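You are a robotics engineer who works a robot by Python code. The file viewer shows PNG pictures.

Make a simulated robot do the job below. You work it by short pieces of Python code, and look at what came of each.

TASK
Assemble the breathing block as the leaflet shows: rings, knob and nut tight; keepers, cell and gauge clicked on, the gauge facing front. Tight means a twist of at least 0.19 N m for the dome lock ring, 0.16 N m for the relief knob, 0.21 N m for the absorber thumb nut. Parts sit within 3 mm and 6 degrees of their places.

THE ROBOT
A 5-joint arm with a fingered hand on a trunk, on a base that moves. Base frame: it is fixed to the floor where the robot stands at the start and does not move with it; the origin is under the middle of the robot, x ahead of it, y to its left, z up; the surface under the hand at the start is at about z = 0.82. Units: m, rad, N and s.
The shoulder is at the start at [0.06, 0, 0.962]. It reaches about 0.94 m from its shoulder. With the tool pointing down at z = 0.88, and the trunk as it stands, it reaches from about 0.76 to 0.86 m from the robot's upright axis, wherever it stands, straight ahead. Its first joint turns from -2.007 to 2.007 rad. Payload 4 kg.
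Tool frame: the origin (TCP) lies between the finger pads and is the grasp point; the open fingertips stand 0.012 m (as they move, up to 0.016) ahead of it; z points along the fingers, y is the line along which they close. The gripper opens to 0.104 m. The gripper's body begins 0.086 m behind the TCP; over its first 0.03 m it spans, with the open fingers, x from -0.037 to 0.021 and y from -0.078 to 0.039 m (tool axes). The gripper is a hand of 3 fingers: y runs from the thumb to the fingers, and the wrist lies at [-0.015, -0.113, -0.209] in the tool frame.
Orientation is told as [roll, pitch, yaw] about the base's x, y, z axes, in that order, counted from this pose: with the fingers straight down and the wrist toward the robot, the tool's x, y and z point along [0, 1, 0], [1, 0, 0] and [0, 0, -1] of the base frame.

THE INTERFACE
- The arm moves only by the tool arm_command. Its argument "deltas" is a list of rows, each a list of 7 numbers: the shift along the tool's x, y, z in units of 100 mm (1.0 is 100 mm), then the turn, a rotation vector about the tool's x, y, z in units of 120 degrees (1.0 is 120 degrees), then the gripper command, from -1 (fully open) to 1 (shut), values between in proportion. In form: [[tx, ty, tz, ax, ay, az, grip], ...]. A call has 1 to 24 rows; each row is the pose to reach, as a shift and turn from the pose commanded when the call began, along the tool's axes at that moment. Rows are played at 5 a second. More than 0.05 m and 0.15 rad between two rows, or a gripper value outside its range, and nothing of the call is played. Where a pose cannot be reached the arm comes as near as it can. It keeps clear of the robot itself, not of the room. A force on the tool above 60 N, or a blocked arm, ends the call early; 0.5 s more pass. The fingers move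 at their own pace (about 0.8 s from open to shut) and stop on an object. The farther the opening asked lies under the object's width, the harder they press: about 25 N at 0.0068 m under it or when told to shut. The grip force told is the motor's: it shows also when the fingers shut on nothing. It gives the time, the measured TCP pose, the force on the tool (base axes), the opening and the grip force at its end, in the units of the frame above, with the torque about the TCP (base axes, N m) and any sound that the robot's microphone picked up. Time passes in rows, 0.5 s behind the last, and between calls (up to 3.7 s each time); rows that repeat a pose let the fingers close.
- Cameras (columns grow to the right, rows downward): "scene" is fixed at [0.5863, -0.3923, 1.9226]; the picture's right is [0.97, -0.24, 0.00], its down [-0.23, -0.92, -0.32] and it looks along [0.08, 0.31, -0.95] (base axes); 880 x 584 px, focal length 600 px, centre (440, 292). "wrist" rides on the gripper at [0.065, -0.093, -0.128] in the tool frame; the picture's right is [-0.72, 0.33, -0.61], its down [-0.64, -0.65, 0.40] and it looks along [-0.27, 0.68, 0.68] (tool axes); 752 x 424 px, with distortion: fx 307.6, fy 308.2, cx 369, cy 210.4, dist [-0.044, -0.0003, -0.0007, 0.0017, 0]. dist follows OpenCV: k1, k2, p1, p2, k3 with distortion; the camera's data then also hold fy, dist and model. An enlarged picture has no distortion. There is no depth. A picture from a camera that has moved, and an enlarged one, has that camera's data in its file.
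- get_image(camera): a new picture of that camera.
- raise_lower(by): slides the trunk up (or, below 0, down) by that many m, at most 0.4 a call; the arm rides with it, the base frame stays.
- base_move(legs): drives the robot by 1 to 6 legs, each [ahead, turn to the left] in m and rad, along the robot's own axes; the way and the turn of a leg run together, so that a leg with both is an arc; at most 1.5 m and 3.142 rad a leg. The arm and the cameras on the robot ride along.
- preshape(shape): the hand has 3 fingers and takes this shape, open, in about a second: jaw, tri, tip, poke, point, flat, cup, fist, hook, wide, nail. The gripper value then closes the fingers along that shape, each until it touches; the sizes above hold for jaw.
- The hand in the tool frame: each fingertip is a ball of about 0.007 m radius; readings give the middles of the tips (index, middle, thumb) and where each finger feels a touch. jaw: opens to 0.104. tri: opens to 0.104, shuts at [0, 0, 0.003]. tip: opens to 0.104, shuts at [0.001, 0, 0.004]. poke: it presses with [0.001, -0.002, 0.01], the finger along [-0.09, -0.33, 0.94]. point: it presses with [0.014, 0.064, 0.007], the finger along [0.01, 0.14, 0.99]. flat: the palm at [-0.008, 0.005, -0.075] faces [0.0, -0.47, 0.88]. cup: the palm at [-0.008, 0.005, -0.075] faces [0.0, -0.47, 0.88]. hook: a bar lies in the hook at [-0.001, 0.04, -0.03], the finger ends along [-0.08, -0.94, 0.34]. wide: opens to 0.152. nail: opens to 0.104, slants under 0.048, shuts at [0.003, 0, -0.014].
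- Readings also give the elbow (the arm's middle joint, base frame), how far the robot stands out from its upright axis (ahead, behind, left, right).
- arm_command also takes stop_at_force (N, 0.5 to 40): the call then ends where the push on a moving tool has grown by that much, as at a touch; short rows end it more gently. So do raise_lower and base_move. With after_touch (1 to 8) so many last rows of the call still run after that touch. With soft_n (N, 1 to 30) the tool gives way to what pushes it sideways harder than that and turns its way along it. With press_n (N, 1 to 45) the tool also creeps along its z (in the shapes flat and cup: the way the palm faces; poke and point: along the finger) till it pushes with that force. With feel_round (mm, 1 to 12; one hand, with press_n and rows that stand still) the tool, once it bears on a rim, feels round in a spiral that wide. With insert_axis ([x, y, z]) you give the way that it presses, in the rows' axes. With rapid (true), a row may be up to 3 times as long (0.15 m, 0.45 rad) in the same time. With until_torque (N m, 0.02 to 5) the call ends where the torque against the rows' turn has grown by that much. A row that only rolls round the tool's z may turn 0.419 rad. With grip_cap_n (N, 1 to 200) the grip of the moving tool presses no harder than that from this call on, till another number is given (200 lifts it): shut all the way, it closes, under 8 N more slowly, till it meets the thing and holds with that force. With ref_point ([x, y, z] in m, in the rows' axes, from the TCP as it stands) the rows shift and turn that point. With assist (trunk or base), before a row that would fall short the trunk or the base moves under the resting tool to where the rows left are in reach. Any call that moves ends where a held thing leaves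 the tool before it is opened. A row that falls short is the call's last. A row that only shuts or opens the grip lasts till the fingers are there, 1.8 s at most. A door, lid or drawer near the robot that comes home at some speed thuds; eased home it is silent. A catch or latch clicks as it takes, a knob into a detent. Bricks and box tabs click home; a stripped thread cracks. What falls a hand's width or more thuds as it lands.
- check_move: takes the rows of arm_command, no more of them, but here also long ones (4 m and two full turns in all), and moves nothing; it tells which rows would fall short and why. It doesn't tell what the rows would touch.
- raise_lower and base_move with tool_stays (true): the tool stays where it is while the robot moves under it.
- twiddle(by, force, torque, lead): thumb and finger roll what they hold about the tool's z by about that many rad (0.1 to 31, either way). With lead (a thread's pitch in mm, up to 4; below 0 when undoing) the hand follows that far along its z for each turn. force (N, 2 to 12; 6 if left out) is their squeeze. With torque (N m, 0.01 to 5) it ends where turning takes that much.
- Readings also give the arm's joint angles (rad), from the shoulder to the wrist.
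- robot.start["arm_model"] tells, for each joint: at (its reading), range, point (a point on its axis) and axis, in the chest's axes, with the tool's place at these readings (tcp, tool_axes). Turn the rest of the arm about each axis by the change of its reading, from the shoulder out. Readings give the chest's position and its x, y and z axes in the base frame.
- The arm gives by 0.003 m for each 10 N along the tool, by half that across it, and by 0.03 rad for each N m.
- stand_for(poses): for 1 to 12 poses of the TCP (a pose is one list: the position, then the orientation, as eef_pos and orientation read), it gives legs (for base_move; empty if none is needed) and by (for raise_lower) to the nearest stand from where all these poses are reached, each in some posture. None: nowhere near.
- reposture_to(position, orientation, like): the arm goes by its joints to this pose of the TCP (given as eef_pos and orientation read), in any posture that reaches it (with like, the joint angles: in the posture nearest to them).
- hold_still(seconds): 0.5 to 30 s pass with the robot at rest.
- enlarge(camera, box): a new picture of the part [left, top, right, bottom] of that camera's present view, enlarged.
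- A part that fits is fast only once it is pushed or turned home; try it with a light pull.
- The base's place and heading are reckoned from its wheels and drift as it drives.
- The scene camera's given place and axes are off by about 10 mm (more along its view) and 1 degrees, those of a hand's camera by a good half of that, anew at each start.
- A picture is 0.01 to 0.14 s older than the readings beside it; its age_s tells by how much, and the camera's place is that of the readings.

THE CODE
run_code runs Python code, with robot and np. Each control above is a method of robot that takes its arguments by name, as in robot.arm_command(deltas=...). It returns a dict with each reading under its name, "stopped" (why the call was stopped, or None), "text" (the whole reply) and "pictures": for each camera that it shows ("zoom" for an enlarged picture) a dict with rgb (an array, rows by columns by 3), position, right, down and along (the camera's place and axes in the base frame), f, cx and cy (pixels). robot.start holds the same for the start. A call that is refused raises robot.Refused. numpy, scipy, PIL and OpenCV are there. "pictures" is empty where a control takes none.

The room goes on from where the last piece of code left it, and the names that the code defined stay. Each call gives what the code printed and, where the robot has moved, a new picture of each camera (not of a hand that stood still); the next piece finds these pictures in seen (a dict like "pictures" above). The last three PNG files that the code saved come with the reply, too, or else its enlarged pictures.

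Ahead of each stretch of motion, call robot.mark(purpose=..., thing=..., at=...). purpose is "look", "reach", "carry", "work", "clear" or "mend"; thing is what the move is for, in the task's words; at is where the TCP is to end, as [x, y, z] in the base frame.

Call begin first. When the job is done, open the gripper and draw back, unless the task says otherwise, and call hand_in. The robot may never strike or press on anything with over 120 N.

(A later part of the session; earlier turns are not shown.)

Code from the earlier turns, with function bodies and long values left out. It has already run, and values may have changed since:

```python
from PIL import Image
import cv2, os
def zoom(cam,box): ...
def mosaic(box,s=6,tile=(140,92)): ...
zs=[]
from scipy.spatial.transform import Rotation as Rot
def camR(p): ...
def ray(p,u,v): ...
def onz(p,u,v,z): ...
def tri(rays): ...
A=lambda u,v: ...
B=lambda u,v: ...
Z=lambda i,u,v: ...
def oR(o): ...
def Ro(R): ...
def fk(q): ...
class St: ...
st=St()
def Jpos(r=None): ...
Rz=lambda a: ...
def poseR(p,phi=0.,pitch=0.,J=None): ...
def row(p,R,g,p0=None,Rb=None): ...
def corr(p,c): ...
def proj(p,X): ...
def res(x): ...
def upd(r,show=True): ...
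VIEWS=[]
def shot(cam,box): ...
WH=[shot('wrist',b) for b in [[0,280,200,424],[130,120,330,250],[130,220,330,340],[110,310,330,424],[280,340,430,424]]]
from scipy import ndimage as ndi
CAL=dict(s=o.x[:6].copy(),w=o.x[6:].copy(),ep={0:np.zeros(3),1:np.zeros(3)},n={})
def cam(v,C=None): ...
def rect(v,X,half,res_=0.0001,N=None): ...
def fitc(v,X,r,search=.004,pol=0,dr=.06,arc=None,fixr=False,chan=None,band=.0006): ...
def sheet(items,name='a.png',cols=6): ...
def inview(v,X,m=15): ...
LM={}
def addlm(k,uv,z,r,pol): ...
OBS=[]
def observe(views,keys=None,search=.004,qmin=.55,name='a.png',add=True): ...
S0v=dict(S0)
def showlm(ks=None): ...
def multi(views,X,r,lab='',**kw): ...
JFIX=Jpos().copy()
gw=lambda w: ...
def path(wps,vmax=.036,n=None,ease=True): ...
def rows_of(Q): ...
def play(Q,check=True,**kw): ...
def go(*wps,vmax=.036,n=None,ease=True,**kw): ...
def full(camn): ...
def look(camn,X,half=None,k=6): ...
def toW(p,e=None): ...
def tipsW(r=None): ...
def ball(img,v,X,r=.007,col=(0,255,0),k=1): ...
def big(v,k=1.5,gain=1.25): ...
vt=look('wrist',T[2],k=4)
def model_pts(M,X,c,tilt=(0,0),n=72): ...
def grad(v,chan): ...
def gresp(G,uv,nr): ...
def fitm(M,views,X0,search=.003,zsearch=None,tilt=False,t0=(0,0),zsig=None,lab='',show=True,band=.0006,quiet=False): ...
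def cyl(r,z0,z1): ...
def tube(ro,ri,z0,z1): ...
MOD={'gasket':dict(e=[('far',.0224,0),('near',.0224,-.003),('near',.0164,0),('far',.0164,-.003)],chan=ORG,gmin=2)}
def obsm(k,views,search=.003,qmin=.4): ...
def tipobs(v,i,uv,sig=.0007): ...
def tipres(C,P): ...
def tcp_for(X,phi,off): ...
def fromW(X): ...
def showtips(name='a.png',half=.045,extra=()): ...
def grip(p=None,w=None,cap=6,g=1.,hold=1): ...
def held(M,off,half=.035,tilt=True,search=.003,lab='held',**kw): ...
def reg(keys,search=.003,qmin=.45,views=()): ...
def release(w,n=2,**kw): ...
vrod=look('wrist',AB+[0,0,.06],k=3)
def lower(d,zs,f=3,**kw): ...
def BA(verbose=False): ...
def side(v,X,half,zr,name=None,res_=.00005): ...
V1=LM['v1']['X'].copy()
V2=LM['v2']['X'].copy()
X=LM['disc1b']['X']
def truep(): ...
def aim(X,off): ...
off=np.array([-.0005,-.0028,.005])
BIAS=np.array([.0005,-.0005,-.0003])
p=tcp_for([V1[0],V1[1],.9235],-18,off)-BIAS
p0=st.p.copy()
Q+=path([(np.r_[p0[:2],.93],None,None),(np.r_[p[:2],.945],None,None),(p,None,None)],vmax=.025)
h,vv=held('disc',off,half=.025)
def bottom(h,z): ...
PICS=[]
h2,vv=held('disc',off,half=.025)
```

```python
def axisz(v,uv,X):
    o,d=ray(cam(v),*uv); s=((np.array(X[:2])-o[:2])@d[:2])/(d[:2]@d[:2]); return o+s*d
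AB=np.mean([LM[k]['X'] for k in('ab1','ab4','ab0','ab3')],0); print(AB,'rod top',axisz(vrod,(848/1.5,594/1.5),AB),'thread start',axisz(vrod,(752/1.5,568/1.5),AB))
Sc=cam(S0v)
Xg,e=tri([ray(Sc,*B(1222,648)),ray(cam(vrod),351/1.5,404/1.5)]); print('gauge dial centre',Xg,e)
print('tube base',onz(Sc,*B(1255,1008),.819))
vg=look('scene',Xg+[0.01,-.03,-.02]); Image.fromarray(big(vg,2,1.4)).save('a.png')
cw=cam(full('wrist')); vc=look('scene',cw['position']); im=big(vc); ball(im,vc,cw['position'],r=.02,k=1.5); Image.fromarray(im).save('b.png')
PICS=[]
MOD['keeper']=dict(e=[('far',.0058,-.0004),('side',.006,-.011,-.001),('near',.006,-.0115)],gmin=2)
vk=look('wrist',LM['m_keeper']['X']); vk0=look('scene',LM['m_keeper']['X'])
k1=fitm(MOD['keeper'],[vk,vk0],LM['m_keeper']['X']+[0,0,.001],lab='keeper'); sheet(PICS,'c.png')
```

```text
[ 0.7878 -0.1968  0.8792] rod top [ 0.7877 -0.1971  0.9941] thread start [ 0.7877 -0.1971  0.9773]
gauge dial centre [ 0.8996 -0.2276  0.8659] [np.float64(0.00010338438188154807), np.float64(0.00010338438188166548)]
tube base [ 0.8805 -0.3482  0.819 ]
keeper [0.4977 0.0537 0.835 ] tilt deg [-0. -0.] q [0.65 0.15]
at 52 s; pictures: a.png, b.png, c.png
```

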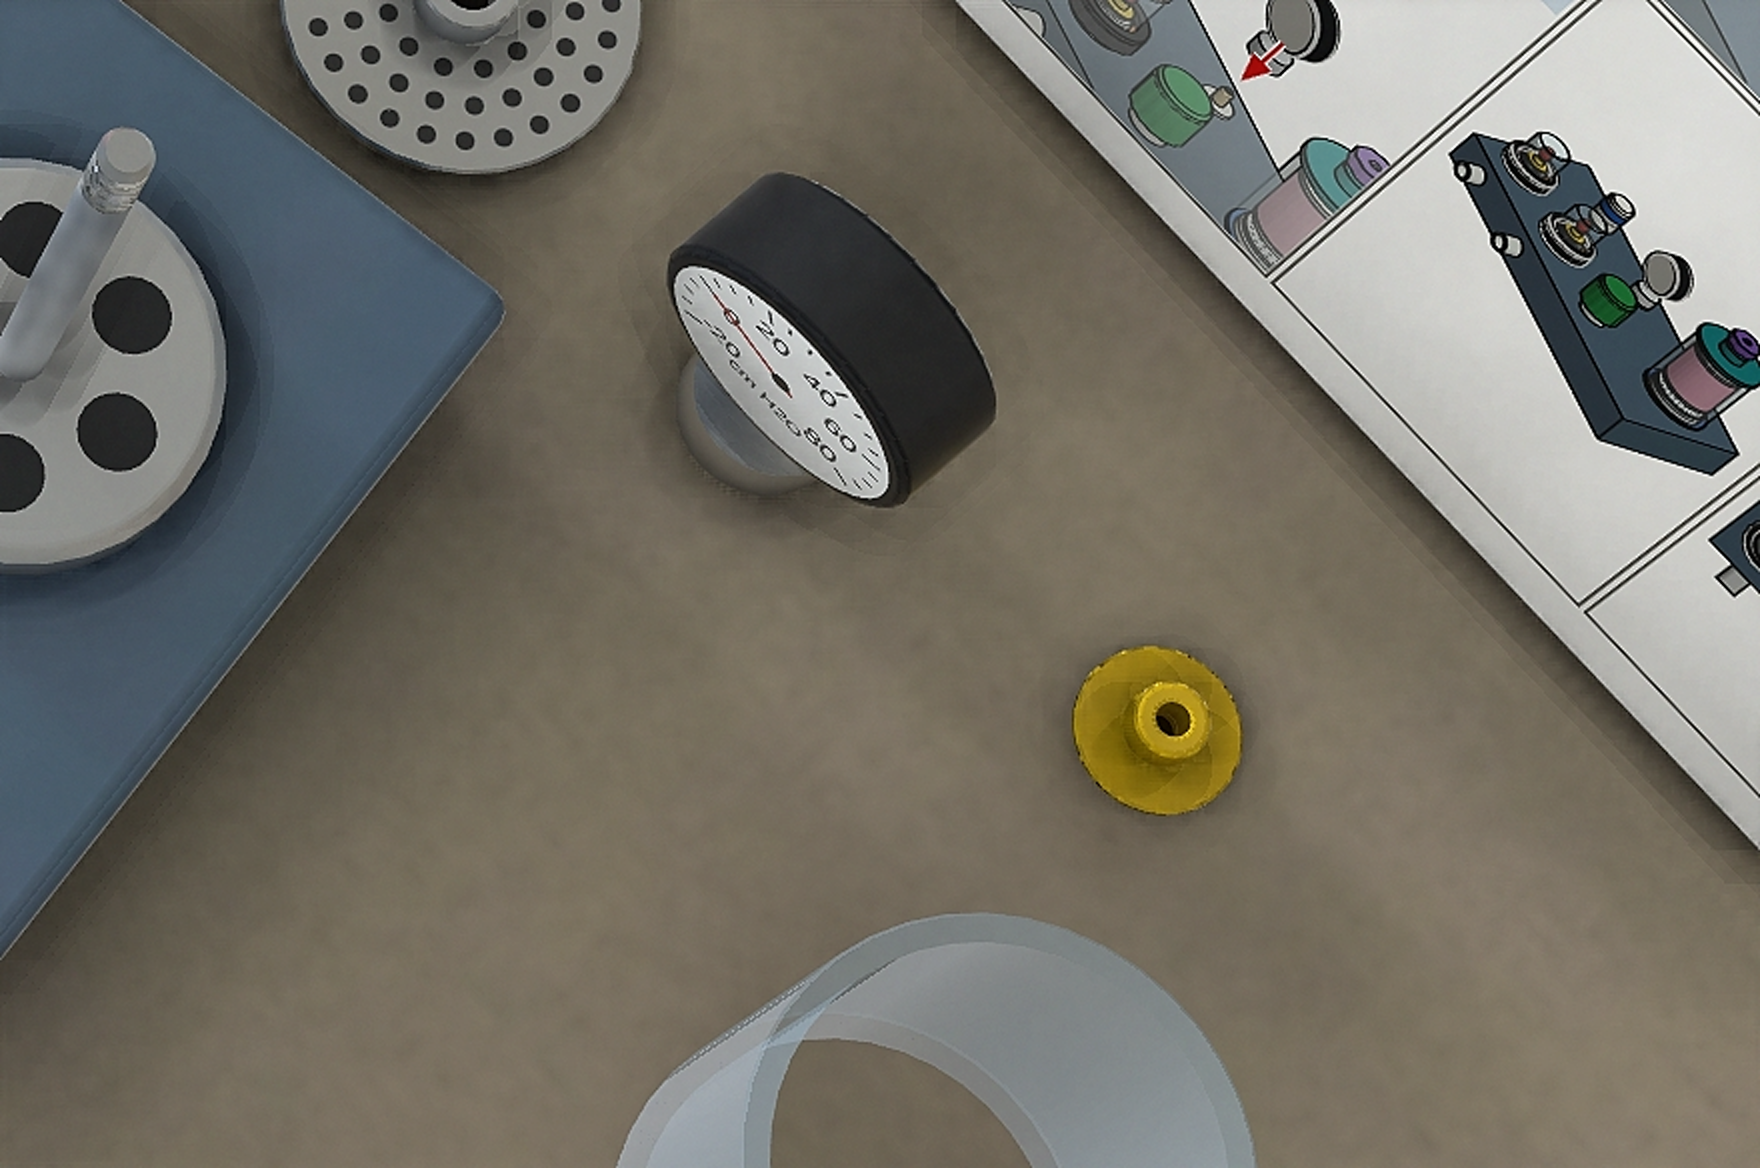

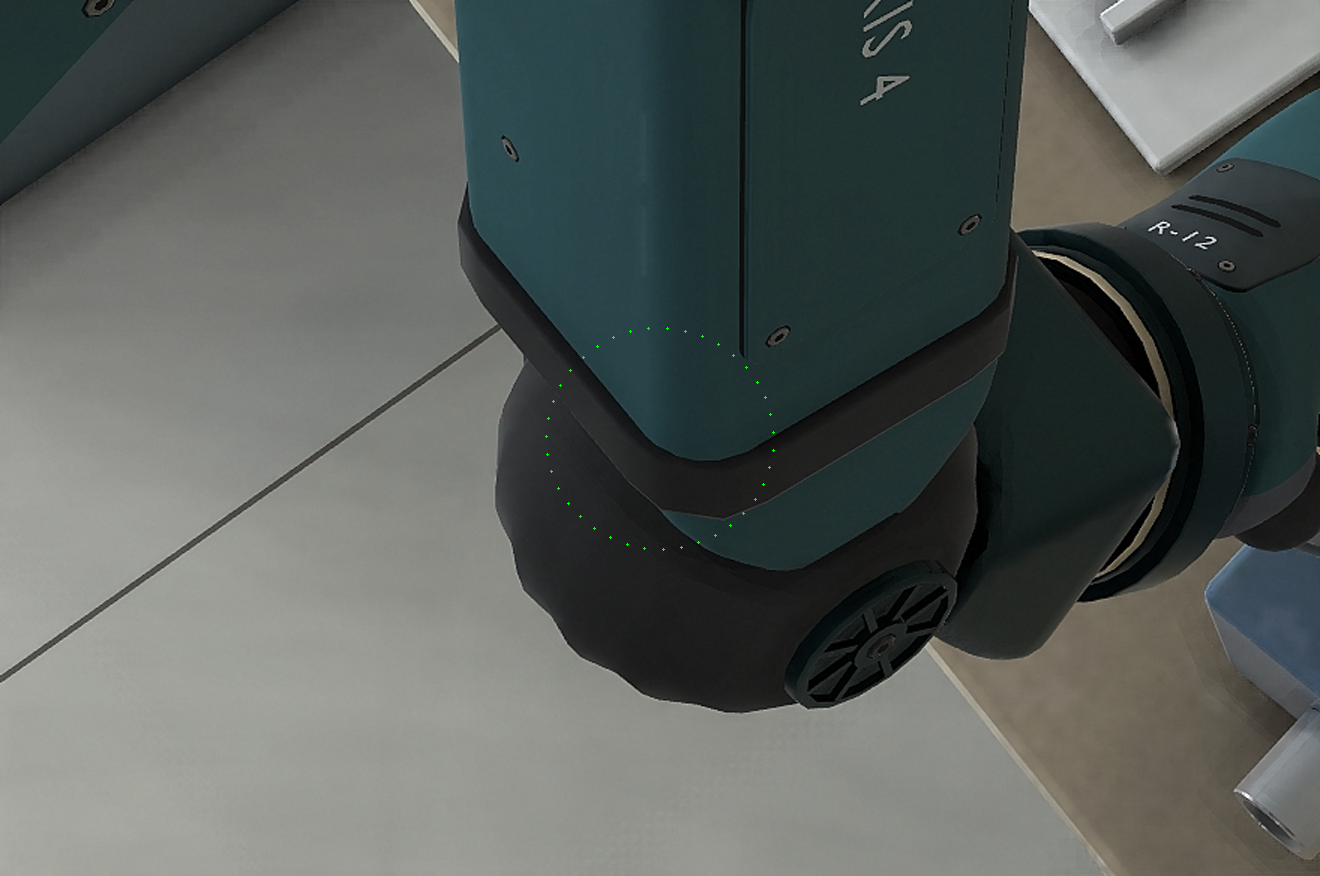

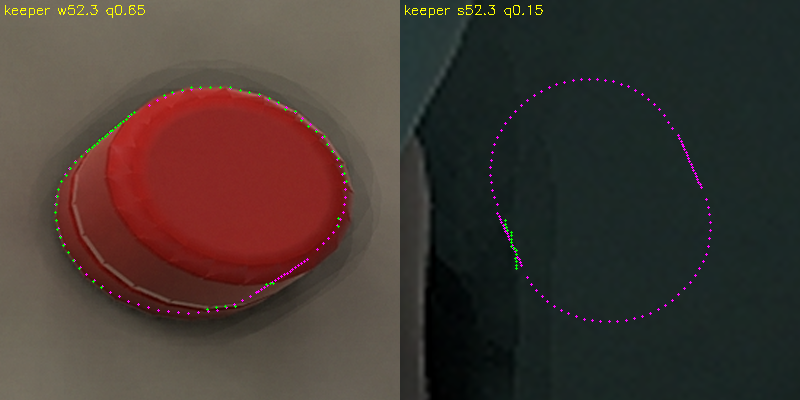

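```python
ims=[cv2.resize(big(v,1),(1000,560)) for v in WH[1:5]]
Image.fromarray(np.vstack([np.hstack(ims[:2]),np.hstack(ims[2:])])).save('a.png')
m4=mosaic([480,330,880,584],s=4); Image.fromarray(np.clip(m4*1.4,0,255).astype(np.uint8)).save('b.png')
```

```text
at 52 s; pictures: a.png, b.png
```

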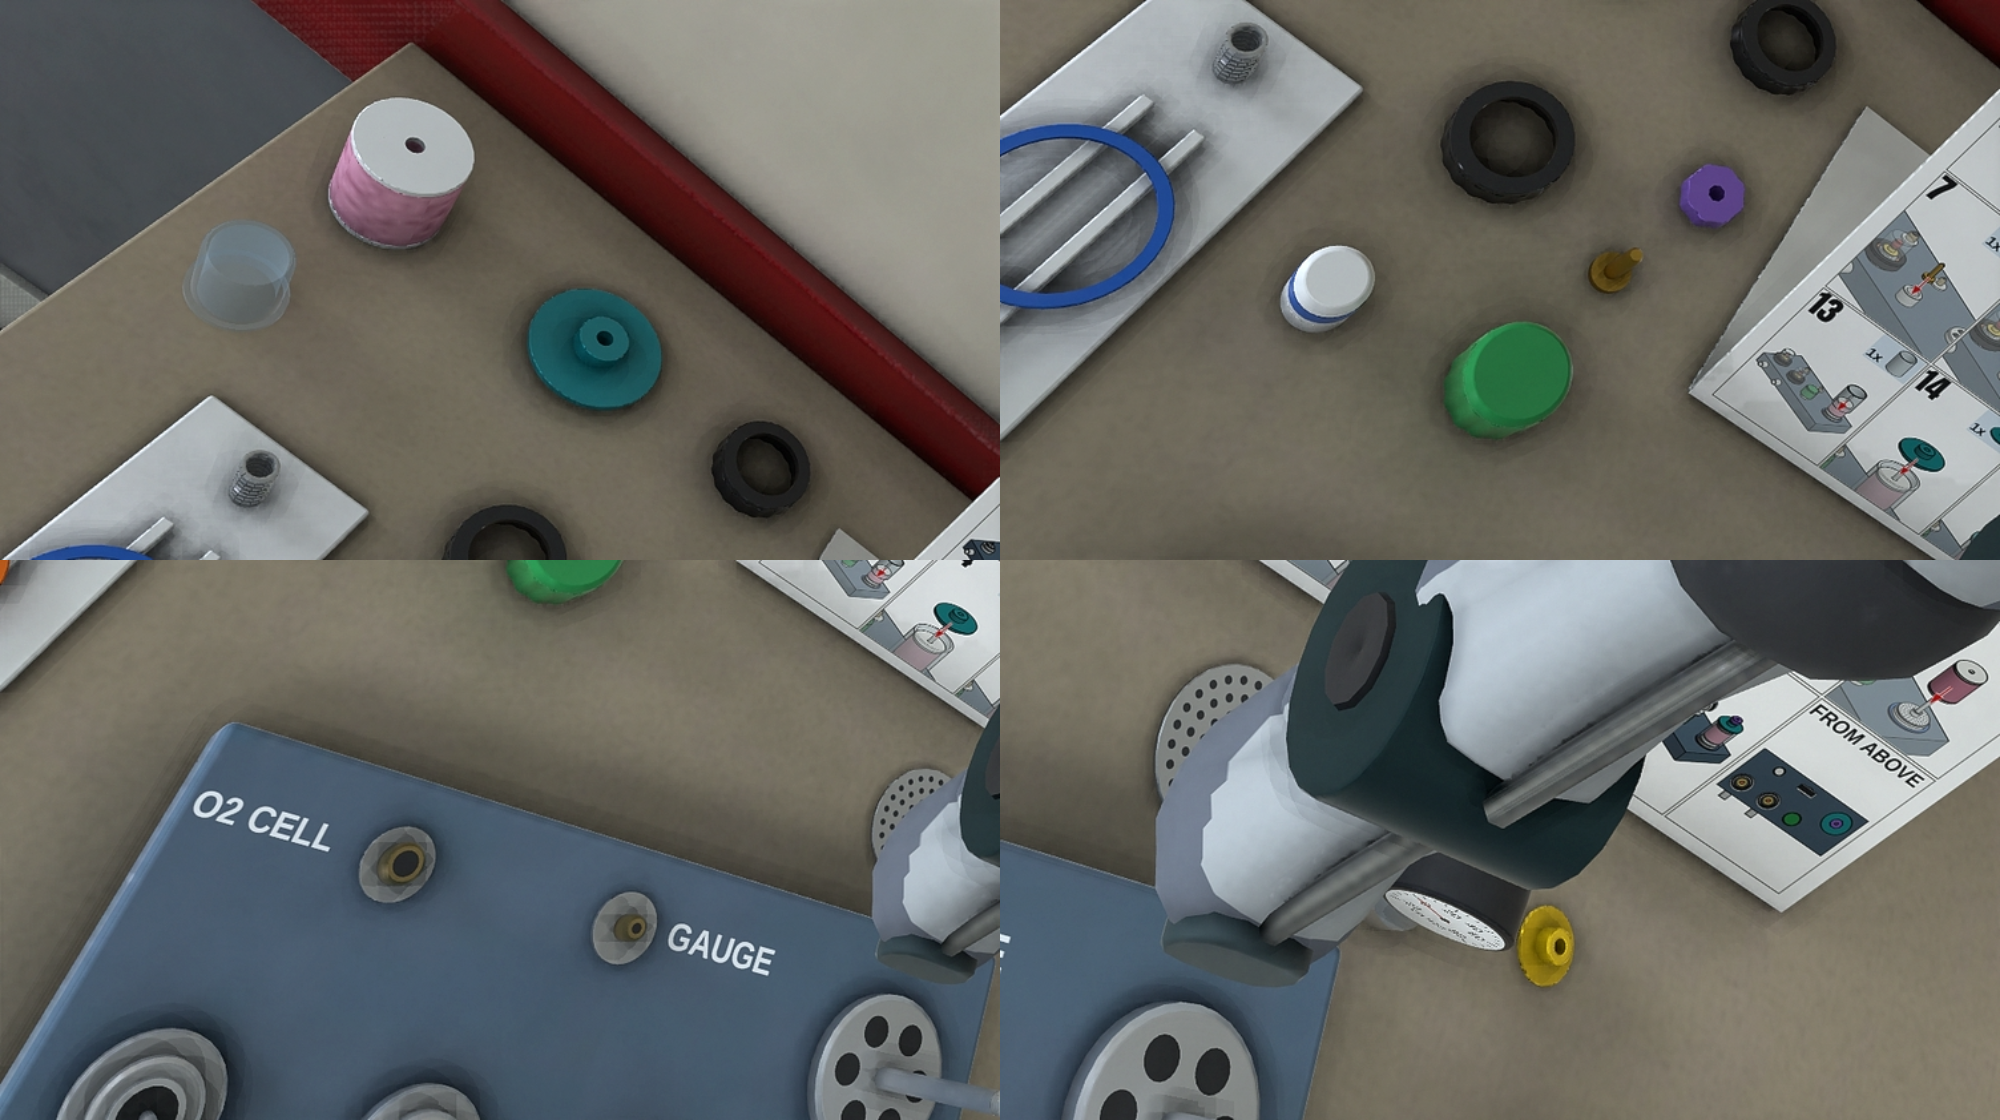

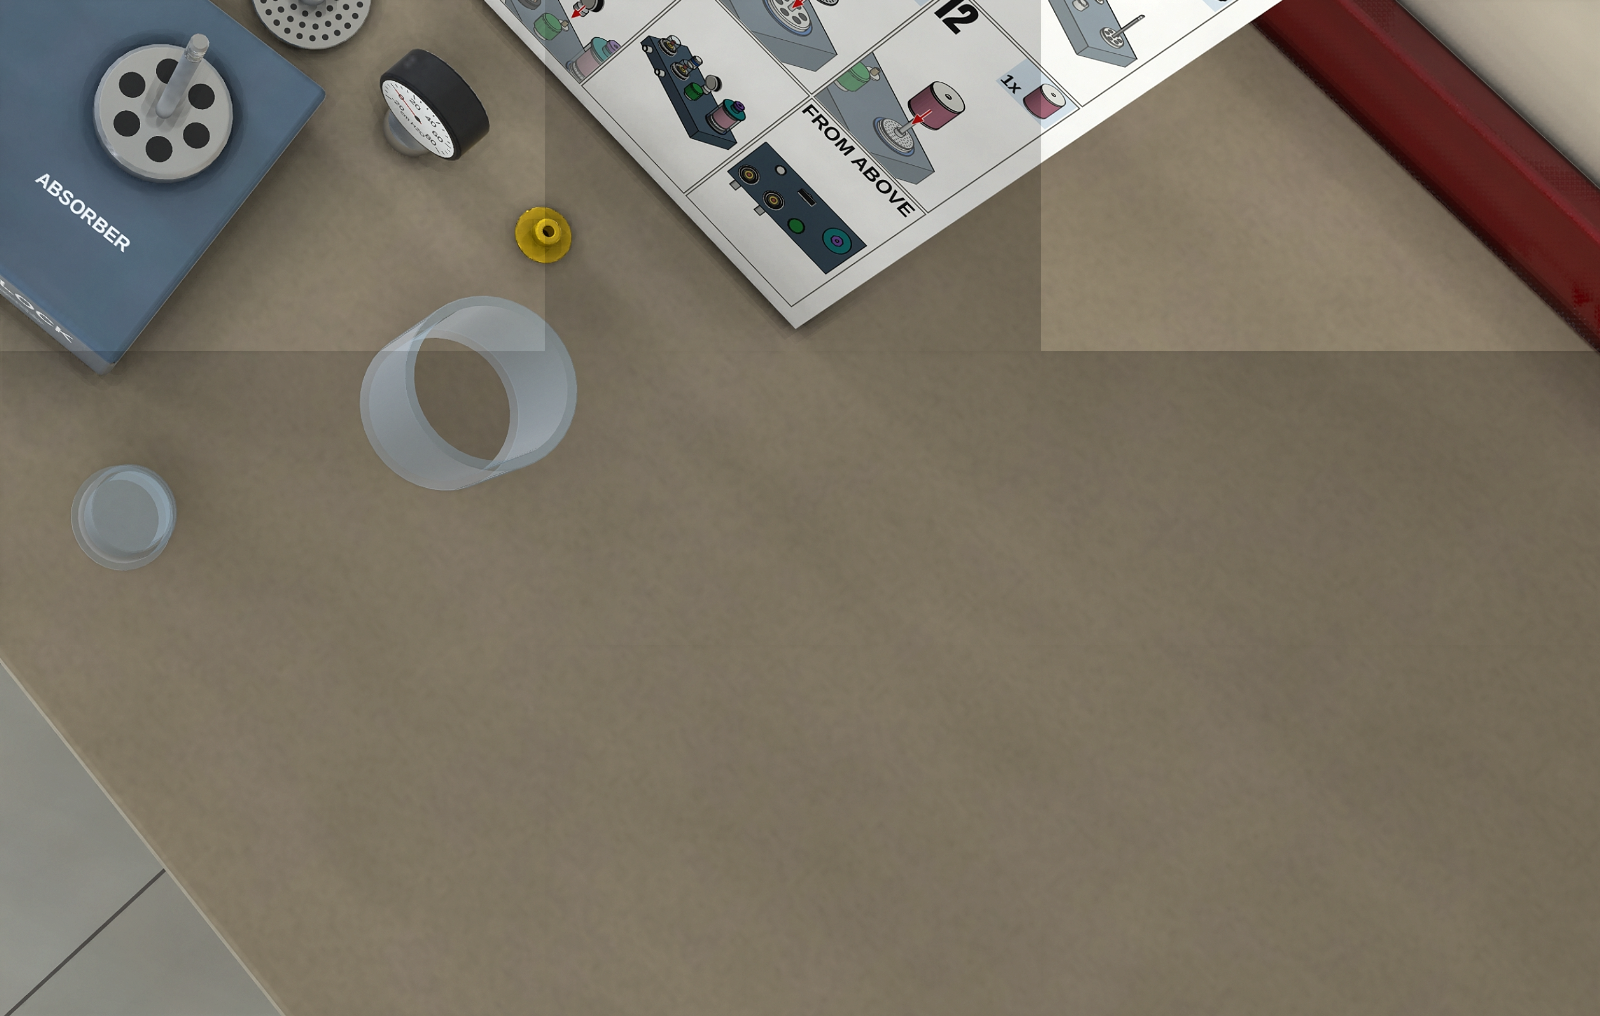

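```python
Sc=cam(S0v)
e1,e2=onz(Sc,293,258,.819),onz(Sc,550,584,.819); tt=(e1-e2)[:2]/np.linalg.norm((e1-e2)[:2]); nn=np.array([tt[1],-tt[0]])
nt=lambda X:np.array([nn@np.array(X)[:2],tt@np.array(X)[:2],X[2]])
xy=lambda n,t,z:np.r_[n*nn+t*tt,z]
print('edge',nt(e1),'J',nt(JFIX),'backleft',nt(onz(Sc,503,63,.819)),'back',nt(onz(Sc,880,418,.819)))
print('base back-left',nt(onz(cam(WH[2]),867*.752,108*.752,.821)),nt(onz(cam(zs[0]),1423/2,356/2,.821)))
print('BL',nt(LM['m_leafBL']['X']),'BR',nt(onz(Sc,679,411.5,.823)))
X,e=tri([ray(Sc,816,320),ray(cam(zs[2]),*Z(2,1112,466)[1:])]); print('TR',nt(X),e); print('TL',nt(onz(Sc,612,132,X[2])))
for k in ['lid','nut','cart','disc2','m_keeper','disc1','sieve']: print(k,nt(LM[k]['X']))
print('ring2',nt(onz(Sc,*A(1405,615),.835)))
for u,v in [(1128,400),(1128,560),(1085,570)]: print(nt(onz(cam(vt),u/1.5,v/1.5,.825)))
for u,v in [(400,290),(360,345),(340,395)]: print(nt(onz(cam(zs[2]),u/2,v/2,.825)))
```

```text
edge [ 0.4358 -0.0563  0.819 ] J [ 0.1541 -0.2513  1.3218] backleft [1.0777 0.0425 0.819 ] back [ 1.087 -0.99   0.819]
base back-left [ 0.9979 -0.3334  0.821 ] [ 0.9973 -0.3334  0.821 ]
BL [ 0.8076 -0.3322  0.8224] BR [ 0.8101 -0.7515  0.823 ]
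TR [ 0.9584 -0.7516  1.0842] [np.float64(0.0002919524218191728), np.float64(0.00029195242181899537)]
TL [ 0.9545 -0.3325  1.0842]
lid [ 0.9872 -0.1517  0.8433]
nut [ 0.8924 -0.2863  0.836 ]
cart [ 0.9828 -0.0178  0.8823]
disc2 [ 0.7511 -0.6492  0.8293]
m_keeper [ 0.4778 -0.1523  0.8293]
disc1 [ 0.4774 -0.0856  0.8293]
sieve [ 0.7464 -0.4959  0.8339]
ring2 [ 0.9919 -0.2687  0.835 ]
[ 1.0485 -0.3818  0.825 ]
[ 1.0308 -0.429   0.825 ]
[ 0.9983 -0.4165  0.825 ]
[ 1.157  -0.4724  0.825 ]
[ 1.0677 -0.4334  0.825 ]
[ 1.0085 -0.4158  0.825 ]
at 52 s; pictures: none, as the robot has not moved
```

```python
def redblobs(v,amin=6):
    f=v['rgb'].astype(float); m=(f[...,0]>1.9*f[...,1]+8)&(f[...,0]>1.9*f[...,2]+8)&(np.abs(f[...,1]-f[...,2])<.16*f[...,0])
    lab,n=ndi.label(m); out=[]
    for i,s in enumerate(ndi.find_objects(lab)):
        a=(lab[s]==i+1).sum()
        if a>=amin:
            u,w=(s[1].start+s[1].stop)/2,(s[0].start+s[0].stop)/2; X=nt(onz(cam(v),u,w,.825)); out.append((a,u,w,X))
    return out
found={}
tiles=[]
for cy in range(48,584,90):
    for cx in range(73,880,138):
        z=dict(zoom('scene',[min(cx,807)-73,min(cy,535)-48,min(cx,807)+73,min(cy,535)+49])); z.update(cam='scene',epoch=1,t=st.r['t']); tiles.append(z)
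for v in VIEWS+tiles:
    for a,u,w,X in redblobs(v):
        if X[0]<1.075 and not(X[0]>.82 and -.8<X[1]<-.3 and v['cam']=='scene'): found.setdefault((round(X[0]/.03)*.03,round(X[1]/.03)*.03),[]).append((v['cam'][0],v['t'],int(a)))
for k,v in found.items(): print(np.round(k,2),len(v),v[:5])
ims=[big(look('scene',X),1,1.5) for X in [LM['cart']['X'],LM['relief']['X'],xy(.97,-.75,.9),xy(1.0,-.3,.85)]]
Image.fromarray(np.vstack([np.hstack(ims[:2]),np.hstack(ims[2:])])).save('a.png')
```

```text
[ 1.08 -0.24] 1 [('w', 0.0, 10766)]
[ 0.48 -0.15] 18 [('w', 0.0, 860), ('s', 11.6, 1340), ('s', 11.6, 92), ('w', 11.6, 503), ('w', 15.6, 7620)]
[ 1.05 -0.51] 1 [('w', 0.0, 7)]
[ 1.05 -0.6 ] 1 [('w', 0.0, 6)]
[ 0.87 -0.42] 1 [('w', 0.0, 7)]
[ 1.05 -0.06] 1 [('s', 11.6, 61643)]
[1.05 0.03] 3 [('s', 11.6, 9), ('w', 15.6, 23), ('w', 15.6, 7)]
[ 1.05 -0.12] 1 [('w', 11.6, 36388)]
[ 0.93 -0.42] 1 [('w', 11.6, 16)]
[ 0.84 -0.42] 2 [('w', 11.6, 14), ('w', 11.6, 12)]
[ 0.84 -0.45] 2 [('w', 11.6, 12), ('w', 11.6, 10)]
[ 0.93 -0.81] 1 [('w', 11.6, 23)]
[ 1.08 -0.09] 2 [('w', 15.6, 85), ('w', 15.6, 81)]
[0.84 0.06] 2 [('w', 18.8, 352), ('w', 20.3, 37)]
[0.78 0.06] 1 [('w', 18.8, 20)]
[0.87 0.09] 1 [('w', 20.3, 37)]
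[0.84 0.09] 1 [('w', 20.3, 28)]
[ 0.54 -0.21] 1 [('s', 23.4, 10)]
[ 0.96 -0.6 ] 3 [('w', 23.4, 180), ('w', 23.4, 175), ('w', 25.1, 179)]
[ 0.96 -0.51] 1 [('w', 25.1, 183)]
[0.9  0.06] 1 [('w', 29.7, 440)]
[0.87 0.03] 2 [('w', 29.7, 50), ('w', 29.7, 6)]
[-1.68  1.29] 1 [('w', 34.9, 19)]
[-2.04  1.68] 1 [('w', 34.9, 17)]
[ 0.87 -0.69] 2 [('w', 34.9, 12), ('w', 34.9, 100)]
[-1.29  1.2 ] 1 [('w', 34.9, 14)]
[-1.44  1.38] 1 [('w', 34.9, 18)]
[1.05 0.3 ] 7 [('s', 52.3, 6), ('s', 52.3, 8), ('s', 52.3, 7), ('s', 52.3, 10), ('s', 52.3, 7)]
[1.05 0.27] 14 [('s', 52.3, 15), ('s', 52.3, 11), ('s', 52.3, 12), ('s', 52.3, 13), ('s', 52.3, 19)]
[1.02 0.27] 1 [('s', 52.3, 7)]
[1.05 0.24] 9 [('s', 52.3, 23), ('s', 52.3, 51), ('s', 52.3, 12), ('s', 52.3, 18), ('s', 52.3, 25)]
[1.02 0.24] 2 [('s', 52.3, 8), ('s', 52.3, 11)]
[1.05 0.21] 1 [('s', 52.3, 55)]
[1.05 0.15] 1 [('s', 52.3, 25)]
at 52 s; pictures: a.png
```

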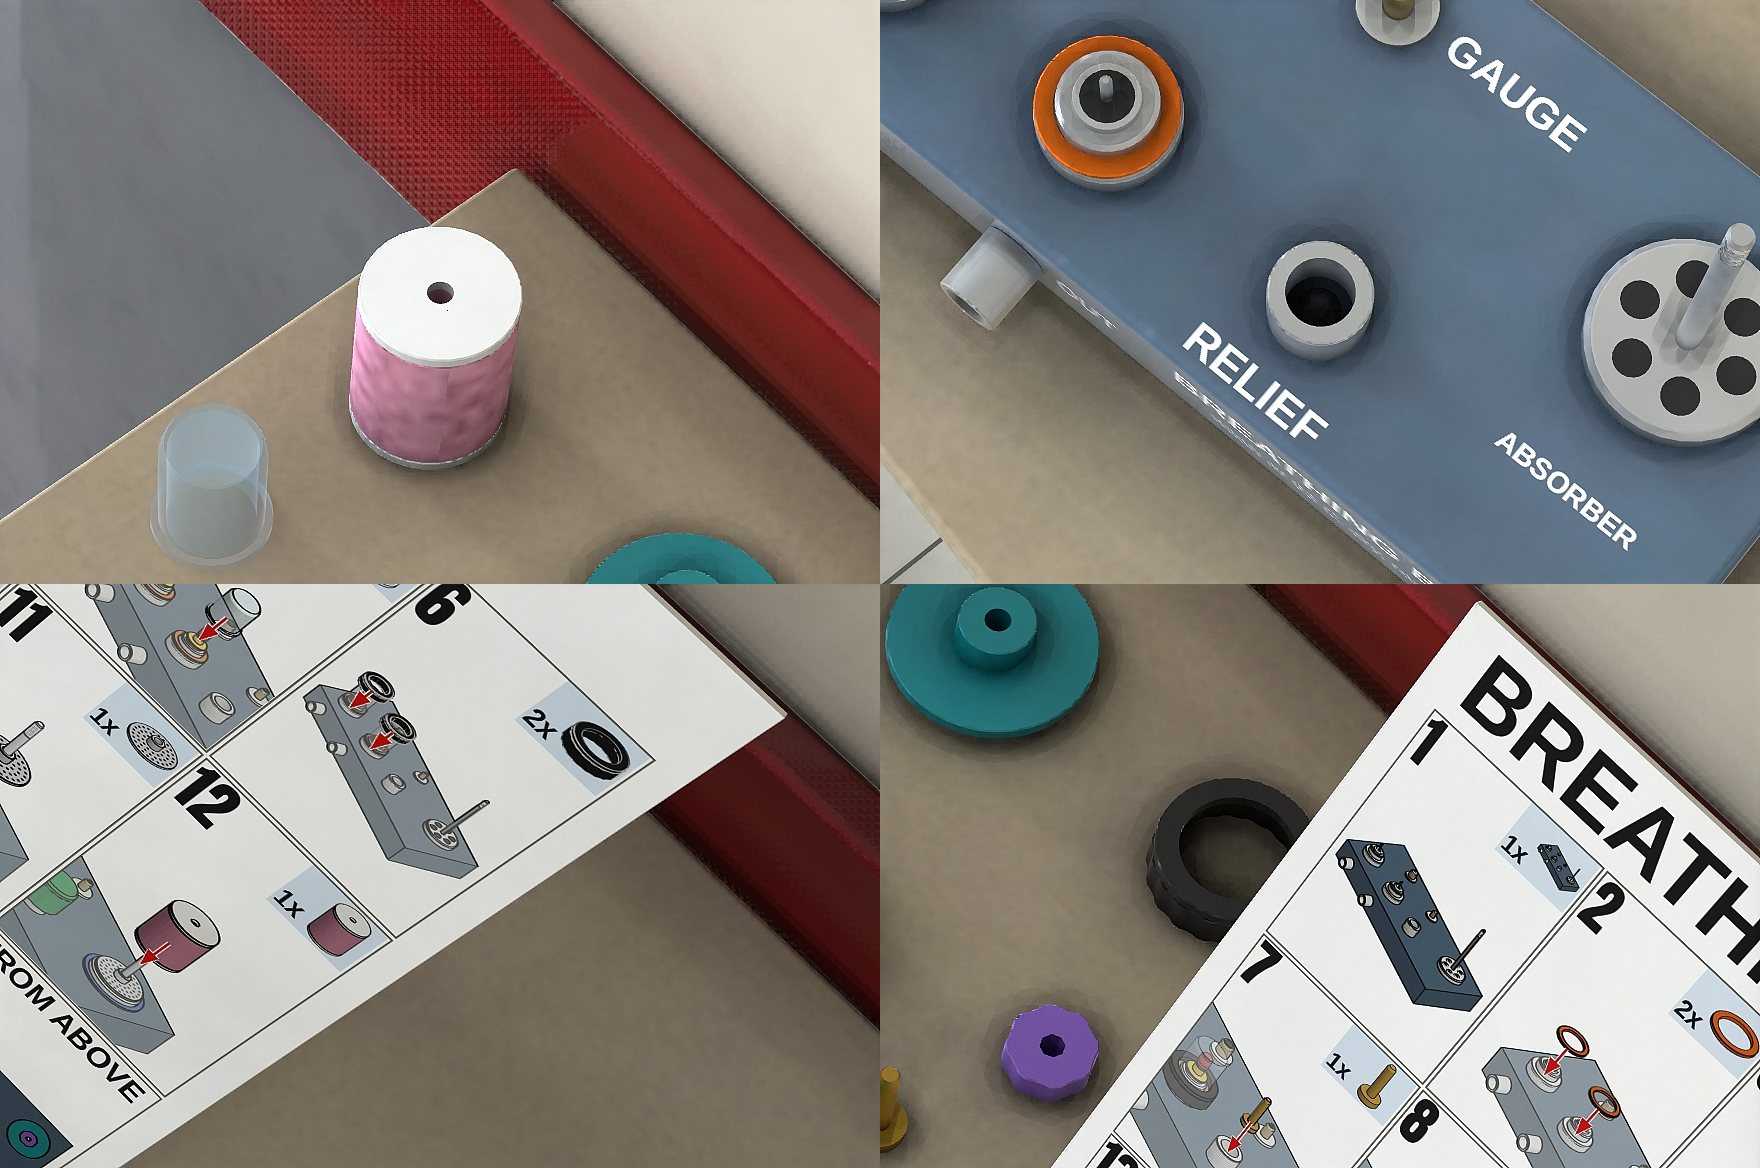

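```python
it=[]
for v in VIEWS:
    if v['cam']!='wrist': continue
    for a,u,w,X in redblobs(v,20):
        if .6<X[0]<1.1 and a<5000:
            it.append((f"{v['t']} {np.round(X[:2],2)}",cv2.getRectSubPix(big(v,1),(240,240),(u,w))))
sheet(it[:21],'a.png',cols=7)
```

```text
at 52 s; pictures: a.png
```

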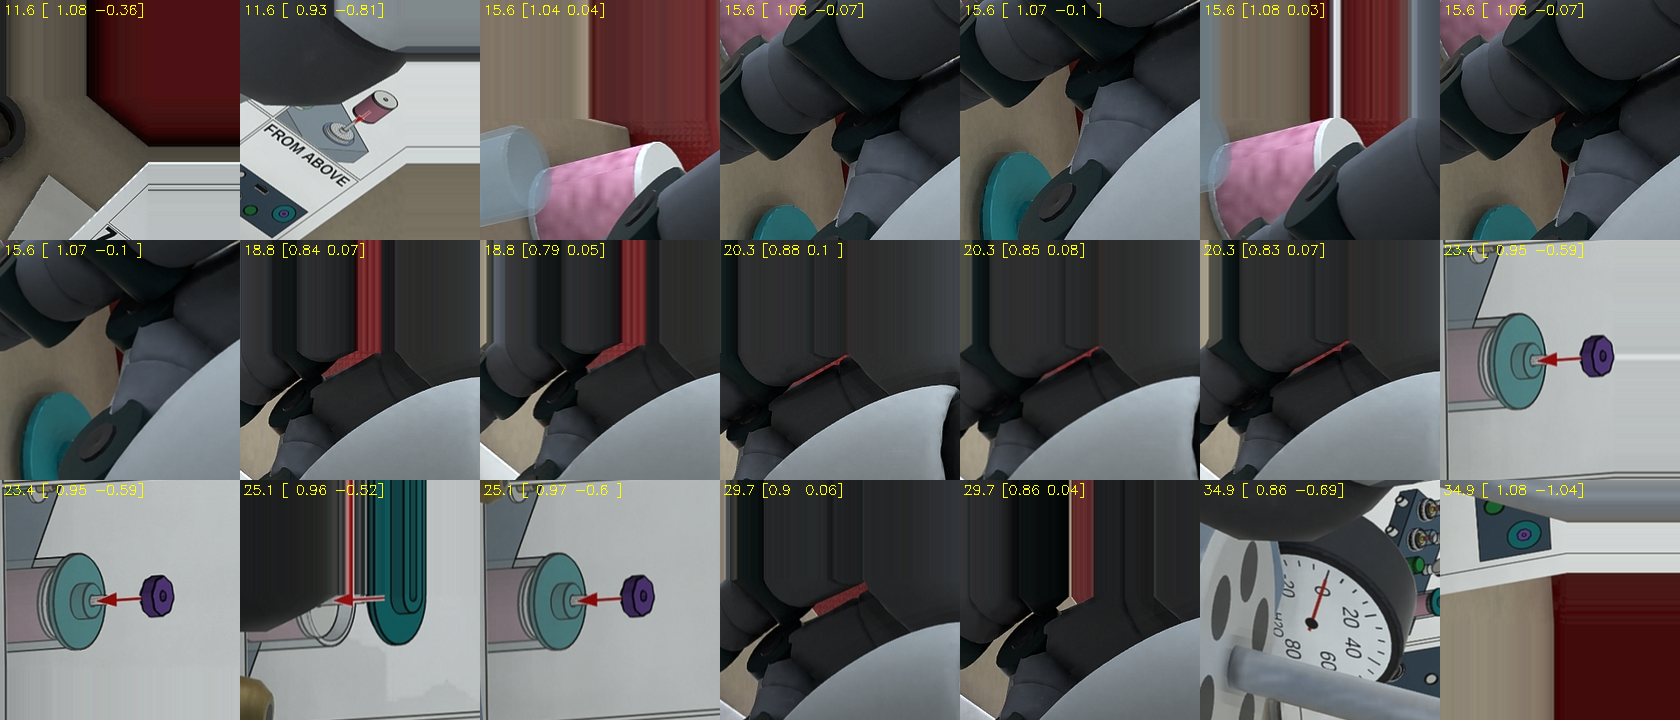

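```python
def handballs(g):
    w=min(.104,max(.005,(1-g)/2*.104)); h=w/2
    return [('itip',(0,h+.007,.004),.008),('i2',(.003,h*.8+.018,-.016),.01),('i3',(.006,h*.45+.028,-.042),.012),('i4',(.008,.03,-.075),.016),
     ('mtip',(-.009,-.004,-.05),.01),('m2',(-.012,.015,-.038),.011),('m3',(-.012,.03,-.06),.013),
     ('ttip',(0,-h-.007,.003),.009),('t2',(0,-h*.85-.017,-.015),.012),('t3',(0,-h*.45-.032,-.045),.015),('t4',(0,-.048,-.08),.022),
     ('b1',(-.008,.01,-.105),.03),('b2',(-.008,-.02,-.11),.033),('b3',(-.008,-.05,-.11),.03),
     ('w1',(-.015,-.06,-.14),.045),('w2',(-.015,-.09,-.18),.055),('w3',(-.015,-.113,-.209),.055),('cam',(.065,-.093,-.128),.03)]
Sc=cam(S0v)
OBST={'rod':(AB,.004,.9945),'gauge':(Xg+np.r_[nn*.011,0],.028,.892),'tube':(onz(Sc,*B(1255,1008),.819),.040,.91),'dome2':(onz(Sc,*B(854,1147),.819),.022,.86),
 'dome1':(onz(Sc,*A(814,345),.819),.022,.86),'cart':(LM['cart']['X'],.027,.883),'lid':(LM['lid']['X'],.038,.844),'knob':(LM['m_knob top']['X'],.022,.858),'cell':(LM['m_cell top']['X'],.014,.857),
 'poppet':(LM['m_poppet top']['X'],.009,.858),'nut':(LM['nut']['X'],.016,.837),'spring':(LM['m_spring top']['X'],.008,.862),'ring1':(onz(Sc,*A(1031,672),.835),.028,.836),'ring2':(onz(Sc,*A(1405,615),.835),.028,.836),
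 'v1':(V1,.023,.91),'v2':(V2,.023,.91),'relief':(LM['relief']['X'],.016,.891),'cellport':(LM['cellport']['X'],.007,.887),'gport':(LM['gport']['X'],.005,.887)}
bx=(V2-V1)[:2]/np.linalg.norm((V2-V1)[:2]); bn=np.array([-bx[1],bx[0]]); print('block front normal heading',np.degrees(np.arctan2(bn[1],bn[0])))
BFL=LM['m_blockFL']['X'][:2]; BLEN=(onz(Sc,*B(838,957),.869)[:2]-BFL)@bx; BDEP=(LM['m_blockBL']['X'][:2]-BFL)@bn; print(BLEN,BDEP)
def clear(Q,skip=(),lim=.012,top=4):
    out={}
    for p,ph,g in Q:
        R=poseR(p,ph,J=JFIX)
        for nm,c,rad in handballs(g):
            X=toW(np.array(p)+R@np.array(c))[0]; D={}
            for k,(C,r_,zt) in OBST.items():
                if k in skip: continue
                D[k]=np.hypot(max(0,np.hypot(*(X-C)[:2])-r_),max(0,X[2]-zt))
            a,b=(X[:2]-BFL)@bx,(X[:2]-BFL)@bn; D['block']=np.linalg.norm([max(0,-a,a-BLEN),max(0,-b,b-BDEP),max(0,X[2]-.869)])
            n_,t_,z_=nt(X); e=np.array([.147,.262]); s=np.clip((np.array([n_-.808,z_-.822])@e)/(e@e),0,1)
            D['leaflet']=np.linalg.norm([n_-.808-s*e[0],z_-.822-s*e[1],max(0,t_+.332,-.752-t_)])
            D['wall']=1.085-n_
            for k,d in D.items():
                if k not in skip and d-rad<out.get(k,(9,))[0]: out[k]=(round(float(d-rad),3),nm)
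    print('clearance',sorted(out.items(),key=lambda x:x[1][0])[:top]); return min(v[0] for v in out.values())
D2=LM['disc2']['X']
for ph in(0,-8,-12,-18):
    p=tcp_for(D2,ph,[0,-.001,.0038]); print(ph,end=' '); clear([(p+[0,0,z],np.radians(ph),gw(.032)) for z in(0,.03,.06,.1)])
p=tcp_for(D2,-12,[0,-.001,.0038]); print(robot.check_move(deltas=rows_of([(p+[0,0,.2],np.radians(-12),0),(p,np.radians(-12),0)]))['text'])
```

```text
block front normal heading 35.103678356431956
0.35493557490429317 0.1568699231545114
0 clearance [('gauge', (0.012, 't4')), ('tube', (0.012, 'b3')), ('leaflet', (0.029, 'i2')), ('rod', (0.05, 'w3'))]
-8 clearance [('gauge', (0.01, 't4')), ('tube', (0.015, 't4')), ('leaflet', (0.025, 'i2')), ('rod', (0.037, 'cam'))]
-12 clearance [('gauge', (0.008, 't4')), ('tube', (0.016, 't4')), ('leaflet', (0.024, 'i2')), ('rod', (0.029, 'cam'))]
-18 clearance [('gauge', (0.006, 't4')), ('rod', (0.017, 'cam')), ('tube', (0.017, 't4')), ('leaflet', (0.023, 'i2'))]
would fall short: row 1 (row 1: the arm can't take that pose from this posture; short by 0.441 m and 0.681 rad; another posture of the arm reaches the last pose; with assist the robot looks for a place from which the rows are in reach)
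fingertips at the last pose, as now bent (base frame): [[0.958, -0.285, 0.828], [0.947, -0.284, 0.886], [0.936, -0.287, 0.829]]
at 52 s; pictures: scene, wrist
```

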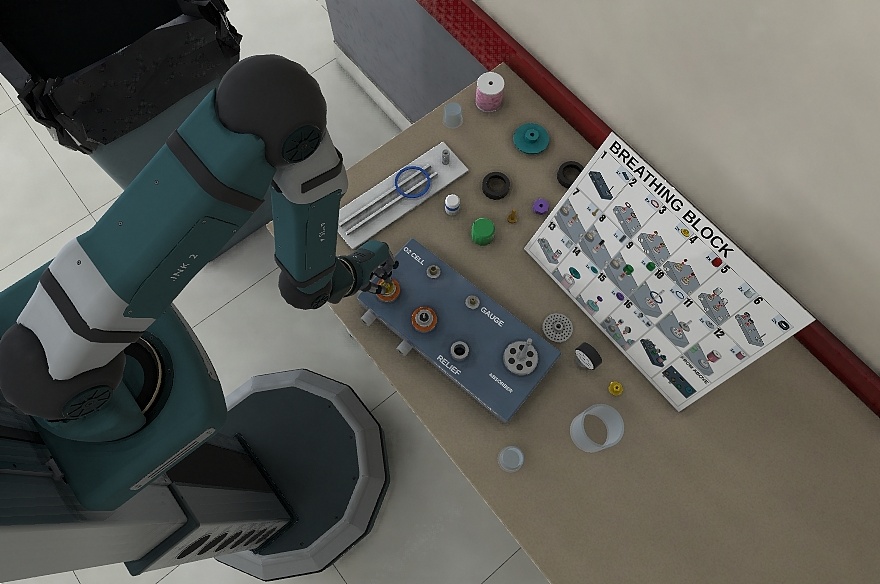

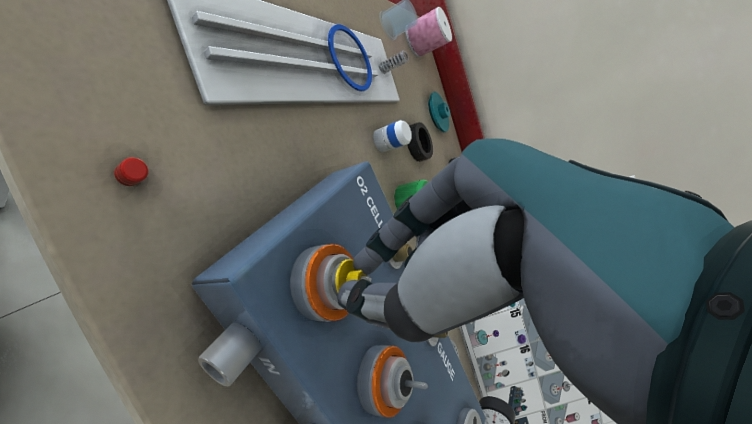

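```python
print('tube top',axisz(S0v,B(1315,982),OBST['tube'][0]))
robot.mark(purpose='clear',thing='first yellow valve disc',at=list(st.p+[0,0,.04]))
r=release(.032,1)
p=tcp_for(D2+[0,0,-.0003],-9,[0,-.001,.0038])-BIAS
robot.mark(purpose='reach',thing='second yellow valve disc',at=list(p))
Q=path([(np.r_[st.p[:2],.955],None,None),([.72,-.09,1.035],-12,None),([.88,-.25,1.035],-9,None)],vmax=.036); clear(Q[2:])
r=play(Q)
PICS=[]; reg(['disc2','sieve']); sheet(PICS,'b.png')
```

```text
tube top [ 0.8807 -0.3495  0.9012]
t 53.8 p [0.5863, -0.0071, 0.9088] o [-0.313, 0.001, 0.829] F [-0.4, 0.4, 0.8] T [0.02, -0.01, 0.0] gap 0.0338 gf 0.0 stop None {'mean force': [0.12, -0.01, 0.1], "joints allow a turn about the tool's z of": [0.0, 0.0]}
   read-cmd mm [-0.9  0.8 -0.1] mrad [ 0.   1.5 -1.7] tips [[0.0001, 0.0228, 0.0038], [-0.0089, -0.0028, -0.0472], [0.0003, -0.0242, 0.0026]]
clearance [('rod', (0.029, 'ttip')), ('v1', (0.053, 'ttip')), ('v2', (0.06, 'ttip')), ('cellport', (0.084, 'itip'))]
t 57.3 p [0.8794, -0.2513, 1.0343] o [-0.155, 0.004, 0.065] F [0.4, 0.2, -0.6] T [-0.02, 0.03, -0.01] gap 0.0337 gf 0.0 stop None {"joints allow a turn about the tool's z of": [0.0, 0.0]}
   read-cmd mm [-0.6 -1.3 -0.7] mrad [ 1.8  4.1 -0.8] tips [[0.0001, 0.0228, 0.0038], [-0.0089, -0.0028, -0.0472], [-0.0001, -0.0239, 0.0026]]
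reg [ 2.1  2.1 -1.9  0.8 -0.5  2.5] [('disc2', np.float64(0.12)), ('sieve', np.float64(0.07))]
  true-cmd mm [ 1.5  0.8 -2.6]
at 57 s; pictures: scene, wrist, b.png
```

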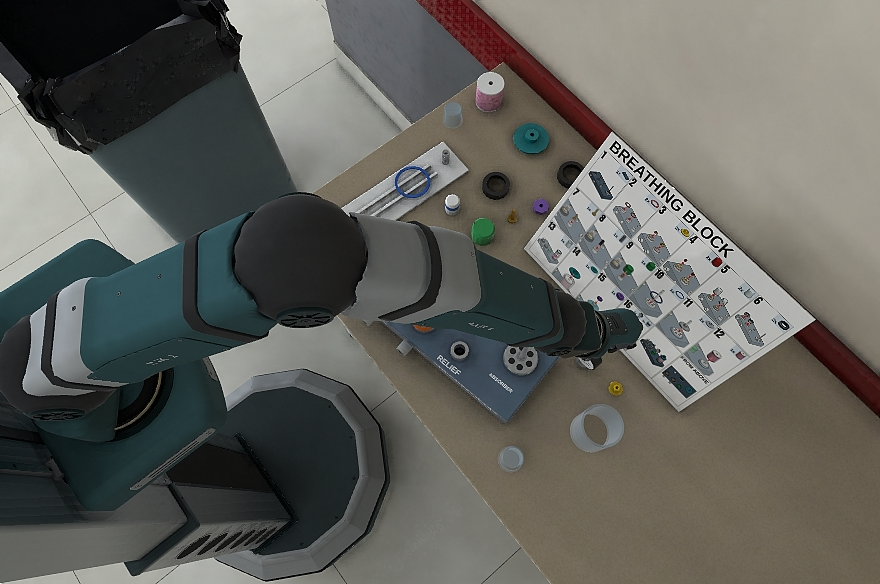

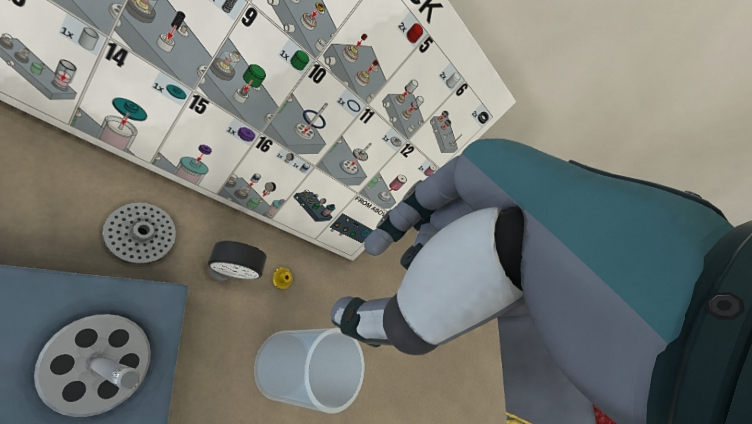

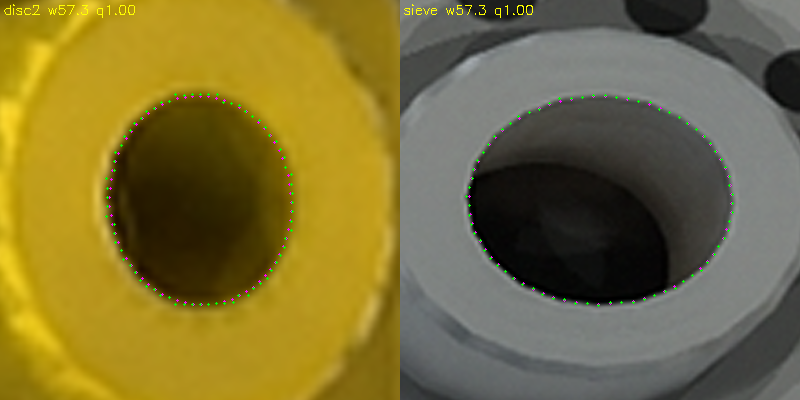

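```python
OBS[:]=[m for m in OBS if m['v']['t']!=57.3]; CAL['n'].pop(57.3)
PICS=[]
for k in['disc2','sieve','ab0','ab1','ab2','ab3','ab4']: obsm(k,[look('wrist',LM[k]['X'],half=.02)],search=.005)
sheet(PICS,'b.png',cols=4)
BA(True); showlm(['v1','v2','disc2','sieve','ab0','relief'])
V57=dict(sieve=look('wrist',LM['sieve']['X'],half=.04),gauge=look('wrist',Xg,half=.04),tube=look('wrist',OBST['tube'][0]+[0,0,.04],half=.07),rod=look('wrist',AB+[0,0,.03],half=.05))
ims=[big(v,1.2) for v in V57.values()]; Image.fromarray(np.vstack([np.hstack(ims[:2]),np.hstack(ims[2:])])).save('a.png')
```

```text
scene 11.6 31 rms 0.2 [] 
wrist 0.0 17 rms 0.22 [] [-0.5  0.1  0.3  0.1  1.1 -0.3]
wrist 11.6 14 rms 0.23 [] [-0.8 -0.   0.6 -0.7 -0.4  0.2]
wrist 15.6 7 rms 0.23 [] [-0.5 -0.2 -0.1  0.4  0.4 -0.9]
wrist 18.8 2 rms 0.12 [] [ 0.3 -1.2  0.1  0.  -0.1  0.2]
wrist 23.4 4 rms 0.25 [] [ 0.3  0.4 -0.4 -0.5 -0.1 -0.1]
wrist 25.1 2 rms 0.06 [] [ 0.4 -1.4  0.4  0.   0.   0.2]
wrist 29.7 1 rms 0.26 [] [-0.3  0.2 -0.2  0.   0.   0. ]
wrist 34.9 4 rms 0.22 [] [ 1.6  0.7 -0.  -0.  -0.5  0.2]
wrist 36.4 3 rms 0.19 [] [1.1 0.5 0.1 0.4 0.2 0.1]
wrist 50.4 2 rms 0.1 [] [ 1.3 -0.8  0.3 -0.3 -0.3  0.4]
wrist 52.3 1 rms 0.2 [] [ 2.2 -0.3  0.7 -0.5 -0.4  0.3]
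wrist 57.3 7 rms 1.42 [('sieve', array([0.2, 3.2]))] [ 1.7  2.3 -0.5  0.5 -0.3 -0.1]
s [ 0.7 12.6 -5.  19.8  4.6 15.2] w [ -0.7  -3.5  -2.7 -10.   -2.8  -1.7] sd [0.6 0.8 1.  3.3 1.8 2.2] ep {0: array([-0.0016, -0.0024,  0.0023]), 1: array([0., 0., 0.])}
v1 [ 0.5874 -0.011   0.894 ] [1.  0.7 0.9]
v2 [ 0.639  -0.0845  0.894 ] [1.1 0.7 0.9]
disc2 [ 0.9505 -0.2866  0.8293] [1.8 1.5 1. ]
sieve [ 0.8836 -0.1484  0.8339] [1.7 1.4 2.6]
ab0 [ 0.7773 -0.1822  0.8792] [1.4 1.  1. ]
relief [ 0.6848 -0.1583  0.8908] [1.2 0.8 0.9]
at 57 s; pictures: b.png, a.png
```

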